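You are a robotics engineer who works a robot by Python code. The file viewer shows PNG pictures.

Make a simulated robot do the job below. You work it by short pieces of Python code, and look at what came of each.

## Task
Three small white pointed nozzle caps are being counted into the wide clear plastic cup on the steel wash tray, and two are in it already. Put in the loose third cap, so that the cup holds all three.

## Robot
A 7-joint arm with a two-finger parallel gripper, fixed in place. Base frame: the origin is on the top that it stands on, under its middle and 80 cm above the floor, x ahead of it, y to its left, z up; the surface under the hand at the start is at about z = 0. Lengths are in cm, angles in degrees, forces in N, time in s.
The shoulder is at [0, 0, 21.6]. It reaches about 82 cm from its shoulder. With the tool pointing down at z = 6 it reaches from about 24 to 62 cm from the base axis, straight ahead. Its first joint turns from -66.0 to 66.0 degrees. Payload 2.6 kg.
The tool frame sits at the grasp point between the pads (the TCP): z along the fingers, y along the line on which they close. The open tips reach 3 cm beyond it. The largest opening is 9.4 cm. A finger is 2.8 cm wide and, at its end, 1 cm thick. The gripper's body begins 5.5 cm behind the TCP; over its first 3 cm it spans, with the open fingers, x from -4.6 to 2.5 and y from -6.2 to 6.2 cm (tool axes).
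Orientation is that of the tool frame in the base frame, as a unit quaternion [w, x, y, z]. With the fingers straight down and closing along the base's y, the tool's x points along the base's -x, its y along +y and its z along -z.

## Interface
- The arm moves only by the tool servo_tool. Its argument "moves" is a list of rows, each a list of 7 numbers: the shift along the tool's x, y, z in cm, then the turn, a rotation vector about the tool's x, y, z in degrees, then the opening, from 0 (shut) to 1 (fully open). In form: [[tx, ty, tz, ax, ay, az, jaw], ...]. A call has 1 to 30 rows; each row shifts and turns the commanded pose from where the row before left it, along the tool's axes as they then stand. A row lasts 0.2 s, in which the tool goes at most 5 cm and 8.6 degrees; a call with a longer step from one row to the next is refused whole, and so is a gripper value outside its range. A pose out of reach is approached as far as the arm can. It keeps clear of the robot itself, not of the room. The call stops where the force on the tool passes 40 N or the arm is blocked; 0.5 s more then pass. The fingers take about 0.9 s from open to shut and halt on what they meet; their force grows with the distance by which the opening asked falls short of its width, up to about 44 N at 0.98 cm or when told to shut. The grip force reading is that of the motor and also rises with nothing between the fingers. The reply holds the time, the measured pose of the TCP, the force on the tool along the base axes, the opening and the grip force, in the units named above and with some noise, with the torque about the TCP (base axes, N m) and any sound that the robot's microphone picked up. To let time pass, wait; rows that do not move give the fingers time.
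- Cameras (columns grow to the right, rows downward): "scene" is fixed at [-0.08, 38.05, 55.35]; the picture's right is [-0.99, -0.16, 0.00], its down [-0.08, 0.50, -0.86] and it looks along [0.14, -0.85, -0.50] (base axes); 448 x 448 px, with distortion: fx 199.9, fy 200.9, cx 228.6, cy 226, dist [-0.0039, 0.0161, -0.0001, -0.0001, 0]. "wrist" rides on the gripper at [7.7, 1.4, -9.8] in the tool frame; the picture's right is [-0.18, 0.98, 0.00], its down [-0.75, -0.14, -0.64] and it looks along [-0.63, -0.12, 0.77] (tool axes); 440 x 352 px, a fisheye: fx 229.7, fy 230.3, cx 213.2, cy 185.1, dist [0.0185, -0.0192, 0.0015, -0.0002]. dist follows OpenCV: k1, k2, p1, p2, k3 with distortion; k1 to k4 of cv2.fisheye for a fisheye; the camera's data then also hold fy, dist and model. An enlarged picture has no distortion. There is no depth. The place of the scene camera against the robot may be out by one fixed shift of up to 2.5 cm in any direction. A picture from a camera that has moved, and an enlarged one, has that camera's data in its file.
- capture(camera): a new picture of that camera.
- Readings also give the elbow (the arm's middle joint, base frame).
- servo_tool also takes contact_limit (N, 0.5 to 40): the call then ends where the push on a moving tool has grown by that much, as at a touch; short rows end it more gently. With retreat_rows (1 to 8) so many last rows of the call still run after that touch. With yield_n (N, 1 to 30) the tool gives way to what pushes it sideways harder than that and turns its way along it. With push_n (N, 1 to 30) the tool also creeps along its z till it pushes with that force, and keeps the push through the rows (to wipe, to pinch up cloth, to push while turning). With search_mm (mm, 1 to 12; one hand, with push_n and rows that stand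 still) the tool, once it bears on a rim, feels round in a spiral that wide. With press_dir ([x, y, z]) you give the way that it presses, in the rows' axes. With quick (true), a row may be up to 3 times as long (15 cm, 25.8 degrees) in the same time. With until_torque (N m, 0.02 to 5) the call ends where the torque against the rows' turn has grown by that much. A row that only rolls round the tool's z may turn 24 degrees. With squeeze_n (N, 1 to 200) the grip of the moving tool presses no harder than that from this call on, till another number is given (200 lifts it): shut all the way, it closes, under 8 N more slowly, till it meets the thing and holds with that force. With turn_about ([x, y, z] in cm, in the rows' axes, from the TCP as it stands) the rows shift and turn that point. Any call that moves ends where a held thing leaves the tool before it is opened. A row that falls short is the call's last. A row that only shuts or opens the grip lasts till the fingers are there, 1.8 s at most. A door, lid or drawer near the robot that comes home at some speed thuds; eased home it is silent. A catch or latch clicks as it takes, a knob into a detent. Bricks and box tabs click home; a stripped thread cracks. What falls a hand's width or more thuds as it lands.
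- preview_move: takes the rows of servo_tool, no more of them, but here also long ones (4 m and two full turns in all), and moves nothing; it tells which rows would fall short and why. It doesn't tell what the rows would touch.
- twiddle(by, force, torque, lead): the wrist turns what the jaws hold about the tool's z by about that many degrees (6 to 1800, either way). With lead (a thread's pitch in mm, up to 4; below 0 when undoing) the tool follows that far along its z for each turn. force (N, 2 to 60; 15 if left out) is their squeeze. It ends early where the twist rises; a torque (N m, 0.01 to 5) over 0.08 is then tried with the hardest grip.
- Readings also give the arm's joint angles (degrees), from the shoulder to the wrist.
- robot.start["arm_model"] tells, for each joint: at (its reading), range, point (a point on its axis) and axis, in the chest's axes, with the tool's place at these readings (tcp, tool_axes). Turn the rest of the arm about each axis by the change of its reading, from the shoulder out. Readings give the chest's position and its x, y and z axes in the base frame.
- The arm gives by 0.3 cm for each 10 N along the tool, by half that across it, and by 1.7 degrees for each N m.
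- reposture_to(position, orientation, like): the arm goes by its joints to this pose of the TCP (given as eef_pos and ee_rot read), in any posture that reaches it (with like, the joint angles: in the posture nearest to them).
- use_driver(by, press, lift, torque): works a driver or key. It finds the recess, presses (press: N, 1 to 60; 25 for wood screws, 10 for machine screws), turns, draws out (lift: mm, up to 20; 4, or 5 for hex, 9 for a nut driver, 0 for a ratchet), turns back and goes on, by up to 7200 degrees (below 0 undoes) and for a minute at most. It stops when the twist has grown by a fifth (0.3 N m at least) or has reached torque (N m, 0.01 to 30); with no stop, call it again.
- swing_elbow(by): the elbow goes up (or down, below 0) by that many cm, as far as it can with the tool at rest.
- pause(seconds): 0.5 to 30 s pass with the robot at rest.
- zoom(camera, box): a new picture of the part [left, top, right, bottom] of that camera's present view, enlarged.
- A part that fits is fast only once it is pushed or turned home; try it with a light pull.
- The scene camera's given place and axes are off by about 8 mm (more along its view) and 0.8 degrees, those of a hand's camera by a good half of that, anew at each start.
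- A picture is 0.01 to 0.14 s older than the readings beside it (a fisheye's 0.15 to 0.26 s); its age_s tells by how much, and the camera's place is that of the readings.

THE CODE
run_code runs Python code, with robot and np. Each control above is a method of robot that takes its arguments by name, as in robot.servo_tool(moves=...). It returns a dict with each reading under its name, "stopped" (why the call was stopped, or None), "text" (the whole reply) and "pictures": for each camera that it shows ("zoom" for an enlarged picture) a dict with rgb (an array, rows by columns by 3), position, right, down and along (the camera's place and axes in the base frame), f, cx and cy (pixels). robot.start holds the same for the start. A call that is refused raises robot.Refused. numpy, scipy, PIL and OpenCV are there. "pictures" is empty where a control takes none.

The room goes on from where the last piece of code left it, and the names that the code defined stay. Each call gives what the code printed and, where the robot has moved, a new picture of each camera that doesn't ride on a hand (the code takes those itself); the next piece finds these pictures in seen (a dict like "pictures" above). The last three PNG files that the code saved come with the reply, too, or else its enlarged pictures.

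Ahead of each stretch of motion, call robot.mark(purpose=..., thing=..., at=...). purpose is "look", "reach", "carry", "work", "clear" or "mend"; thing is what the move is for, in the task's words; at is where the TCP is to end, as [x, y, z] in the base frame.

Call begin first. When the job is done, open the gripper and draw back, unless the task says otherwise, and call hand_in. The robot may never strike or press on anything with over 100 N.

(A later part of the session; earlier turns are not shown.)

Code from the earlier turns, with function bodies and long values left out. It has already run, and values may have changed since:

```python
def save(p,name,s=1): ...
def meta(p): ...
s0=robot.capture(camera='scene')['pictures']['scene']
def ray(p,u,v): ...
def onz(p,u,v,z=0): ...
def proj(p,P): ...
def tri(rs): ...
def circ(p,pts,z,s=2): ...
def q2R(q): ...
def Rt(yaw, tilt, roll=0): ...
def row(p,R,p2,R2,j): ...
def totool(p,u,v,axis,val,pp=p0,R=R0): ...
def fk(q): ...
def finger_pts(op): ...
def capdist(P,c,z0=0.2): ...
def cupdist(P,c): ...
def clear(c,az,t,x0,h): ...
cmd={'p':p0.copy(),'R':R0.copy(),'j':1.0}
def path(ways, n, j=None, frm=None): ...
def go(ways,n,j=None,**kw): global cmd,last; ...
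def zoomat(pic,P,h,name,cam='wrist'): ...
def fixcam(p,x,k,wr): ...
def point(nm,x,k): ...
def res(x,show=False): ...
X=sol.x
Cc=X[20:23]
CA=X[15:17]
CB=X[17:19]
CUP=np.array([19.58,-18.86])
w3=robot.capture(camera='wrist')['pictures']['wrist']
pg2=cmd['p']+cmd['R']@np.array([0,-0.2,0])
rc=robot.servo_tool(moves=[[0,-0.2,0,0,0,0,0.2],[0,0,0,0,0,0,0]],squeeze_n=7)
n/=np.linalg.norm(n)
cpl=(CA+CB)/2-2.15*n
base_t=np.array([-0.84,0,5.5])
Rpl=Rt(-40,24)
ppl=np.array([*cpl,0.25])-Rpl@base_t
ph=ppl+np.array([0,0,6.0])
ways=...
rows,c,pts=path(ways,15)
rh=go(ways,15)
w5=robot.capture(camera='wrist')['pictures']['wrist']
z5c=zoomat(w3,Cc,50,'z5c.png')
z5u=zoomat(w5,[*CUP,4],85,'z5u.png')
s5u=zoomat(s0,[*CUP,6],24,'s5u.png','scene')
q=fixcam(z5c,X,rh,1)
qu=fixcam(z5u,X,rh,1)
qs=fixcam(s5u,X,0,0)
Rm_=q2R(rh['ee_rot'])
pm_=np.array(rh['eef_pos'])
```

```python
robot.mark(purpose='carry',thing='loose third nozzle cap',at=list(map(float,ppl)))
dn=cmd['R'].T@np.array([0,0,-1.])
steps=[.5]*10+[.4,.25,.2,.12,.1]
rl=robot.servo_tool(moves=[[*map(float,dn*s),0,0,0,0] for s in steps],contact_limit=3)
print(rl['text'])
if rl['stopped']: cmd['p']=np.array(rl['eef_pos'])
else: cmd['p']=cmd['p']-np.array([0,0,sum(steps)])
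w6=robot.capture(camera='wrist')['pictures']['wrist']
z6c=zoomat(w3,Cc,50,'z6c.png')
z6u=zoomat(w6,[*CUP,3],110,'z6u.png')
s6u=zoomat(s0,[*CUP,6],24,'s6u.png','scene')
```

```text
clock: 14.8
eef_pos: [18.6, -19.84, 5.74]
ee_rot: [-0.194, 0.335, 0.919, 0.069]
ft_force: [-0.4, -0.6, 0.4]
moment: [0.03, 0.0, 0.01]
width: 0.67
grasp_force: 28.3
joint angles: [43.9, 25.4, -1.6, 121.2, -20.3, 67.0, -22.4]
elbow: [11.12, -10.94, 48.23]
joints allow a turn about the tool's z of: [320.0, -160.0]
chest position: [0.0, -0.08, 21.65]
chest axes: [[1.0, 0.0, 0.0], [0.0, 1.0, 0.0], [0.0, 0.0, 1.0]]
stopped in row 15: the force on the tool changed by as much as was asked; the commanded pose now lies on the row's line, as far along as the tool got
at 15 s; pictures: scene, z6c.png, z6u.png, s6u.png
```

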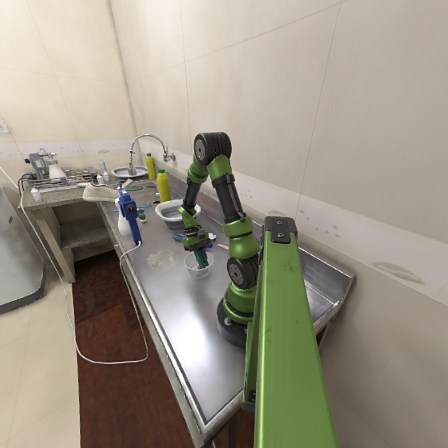

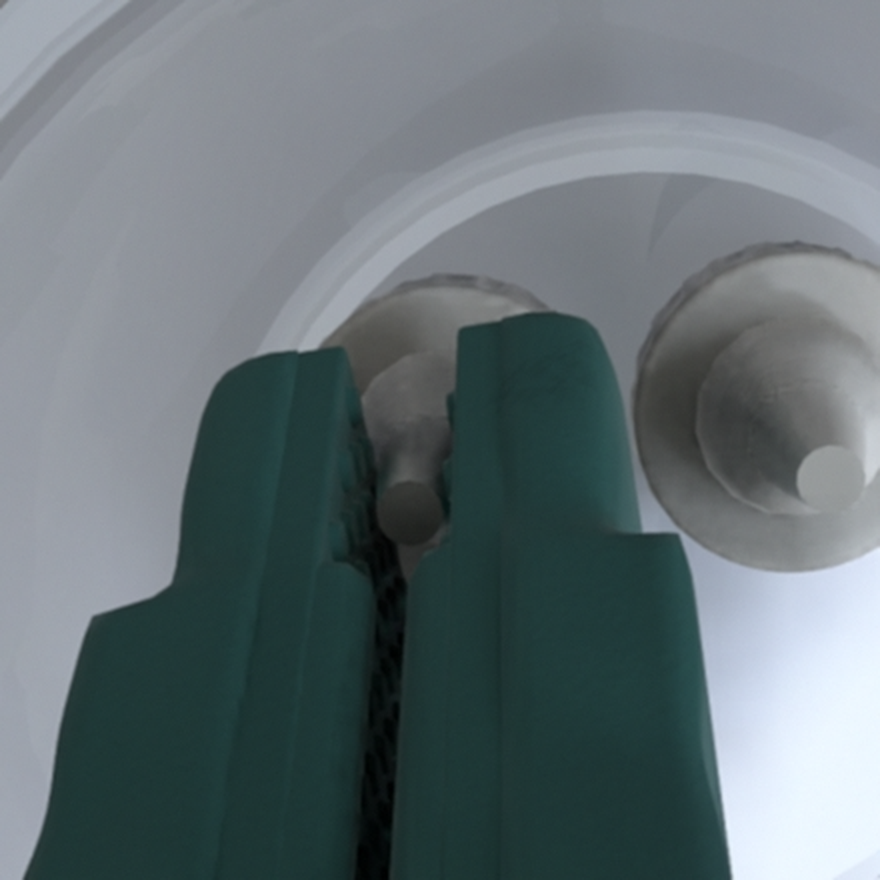

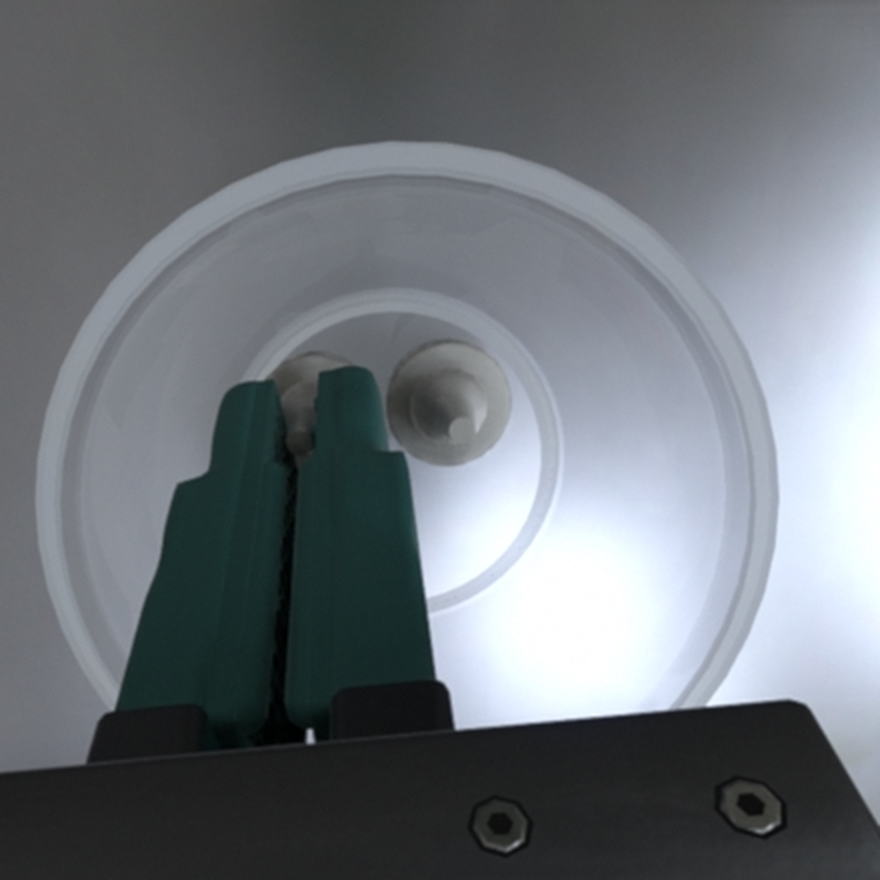

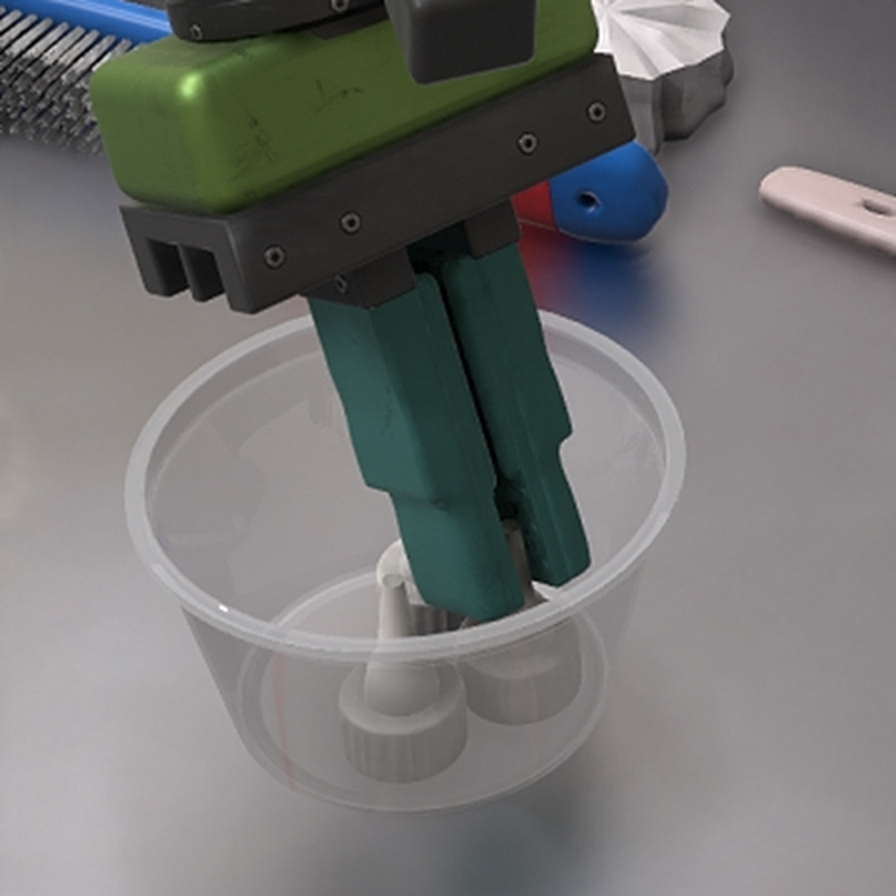

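```python
qs=fixcam(s6u,X,0,0)
print('held bottom',circ(qs,[(466,700),(485,717),(520,725),(550,718),(572,702),(581,680)],.3))
pe=cmd['p']+np.array([2.0,-1.5,15])
robot.mark(purpose='clear',thing='loose third nozzle cap',at=list(map(float,pe)))
cmd['j']=0.15
rows,c,pts=path([(cmd['p']+np.array([0,0,3.]),cmd['R']),(cmd['p']+np.array([0.2,-0.15,6.]),cmd['R']),(pe,cmd['R'])],10)
for r_,p_ in zip(rows,pts): r_[6]=float(np.interp(p_[2]-cmd['p'][2],[5.5,14.9],[.15,1]))
rows=[[0,0,0,0,0,0,.15]]+rows
pv=robot.preview_move(moves=rows)['text'];print(pv)
if 'every row' in pv:
    re=robot.servo_tool(moves=rows);print(re['text']);cmd=c;cmd['j']=1
w7=robot.capture(camera='wrist')['pictures']['wrist']
z7u=zoomat(w7,[*CUP,3],60,'z7u.png')
s7u=zoomat(s0,[*CUP,6],24,'s7u.png','scene')
save(robot.zoom(camera='scene',box=[130,190,290,350])['pictures']['zoom'],'s7.png',2)
```

```text
held bottom (array([ 17.4 , -18.9 ,   1.27]), np.float64(0.014738811768153948))
every row is in reach
clock: 17.6
eef_pos: [20.65, -21.34, 20.84]
ee_rot: [-0.196, 0.335, 0.919, 0.073]
ft_force: [-0.3, 0.5, 0.1]
moment: [0.02, -0.01, -0.02]
width: 9.39
grasp_force: 0.2
joint angles: [42.8, 12.1, -2.2, 106.2, -33.9, 103.5, -37.2]
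elbow: [6.69, -6.6, 51.29]
joints allow a turn about the tool's z of: [210.0, -140.0]
chest position: [0.0, -0.08, 21.65]
chest axes: [[1.0, 0.0, 0.0], [0.0, 1.0, 0.0], [0.0, 0.0, 1.0]]
at 18 s; pictures: scene, z7u.png, s7u.png, s7.png
```

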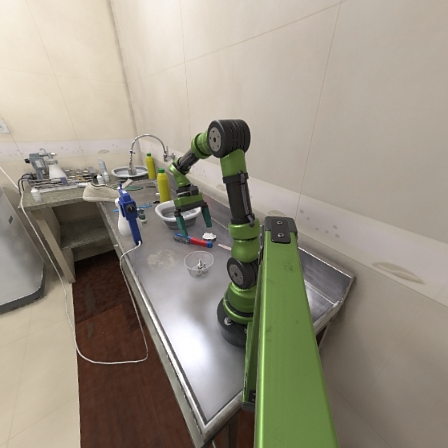

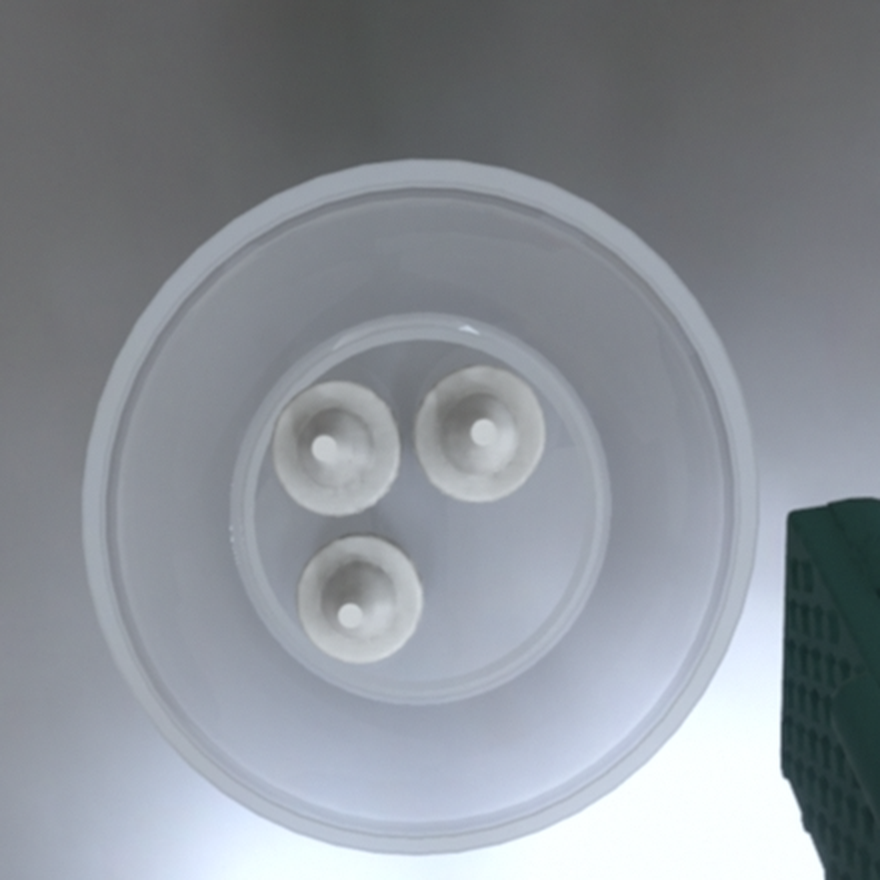

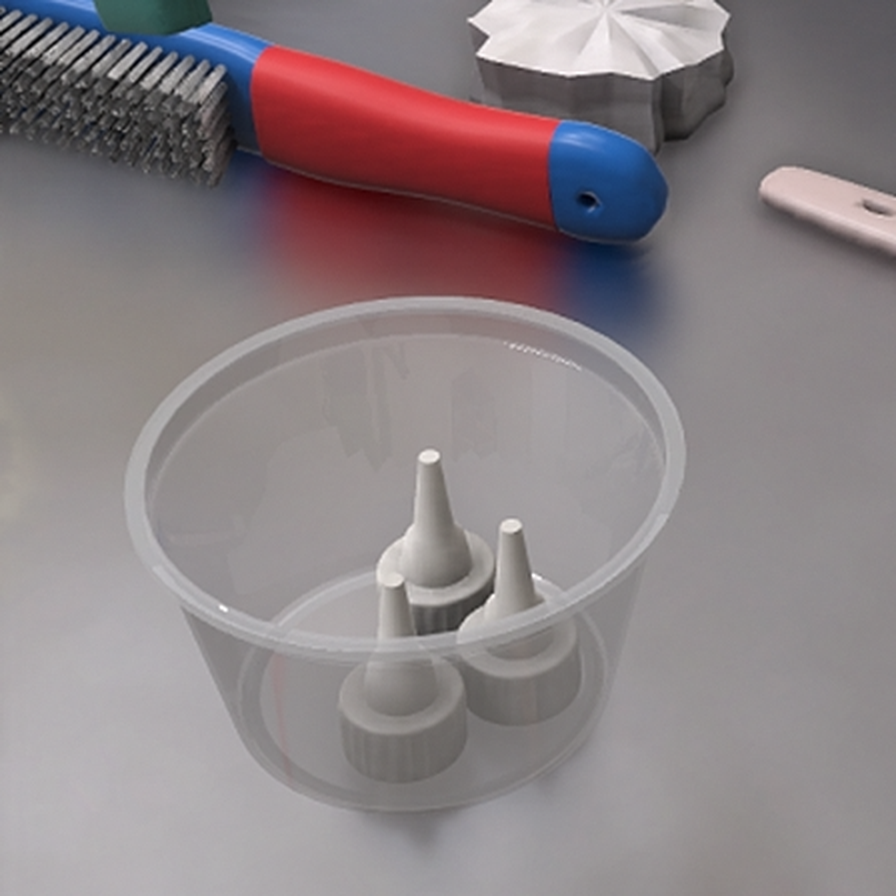

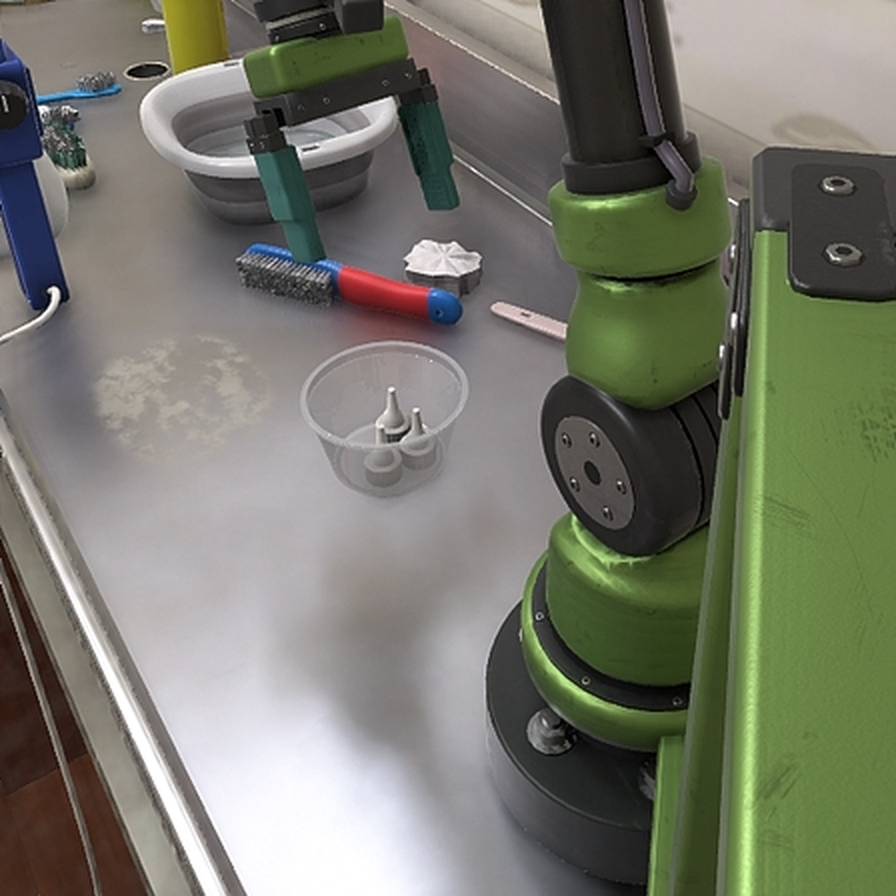

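Request:
hand_in()

```text
Handed in.
```

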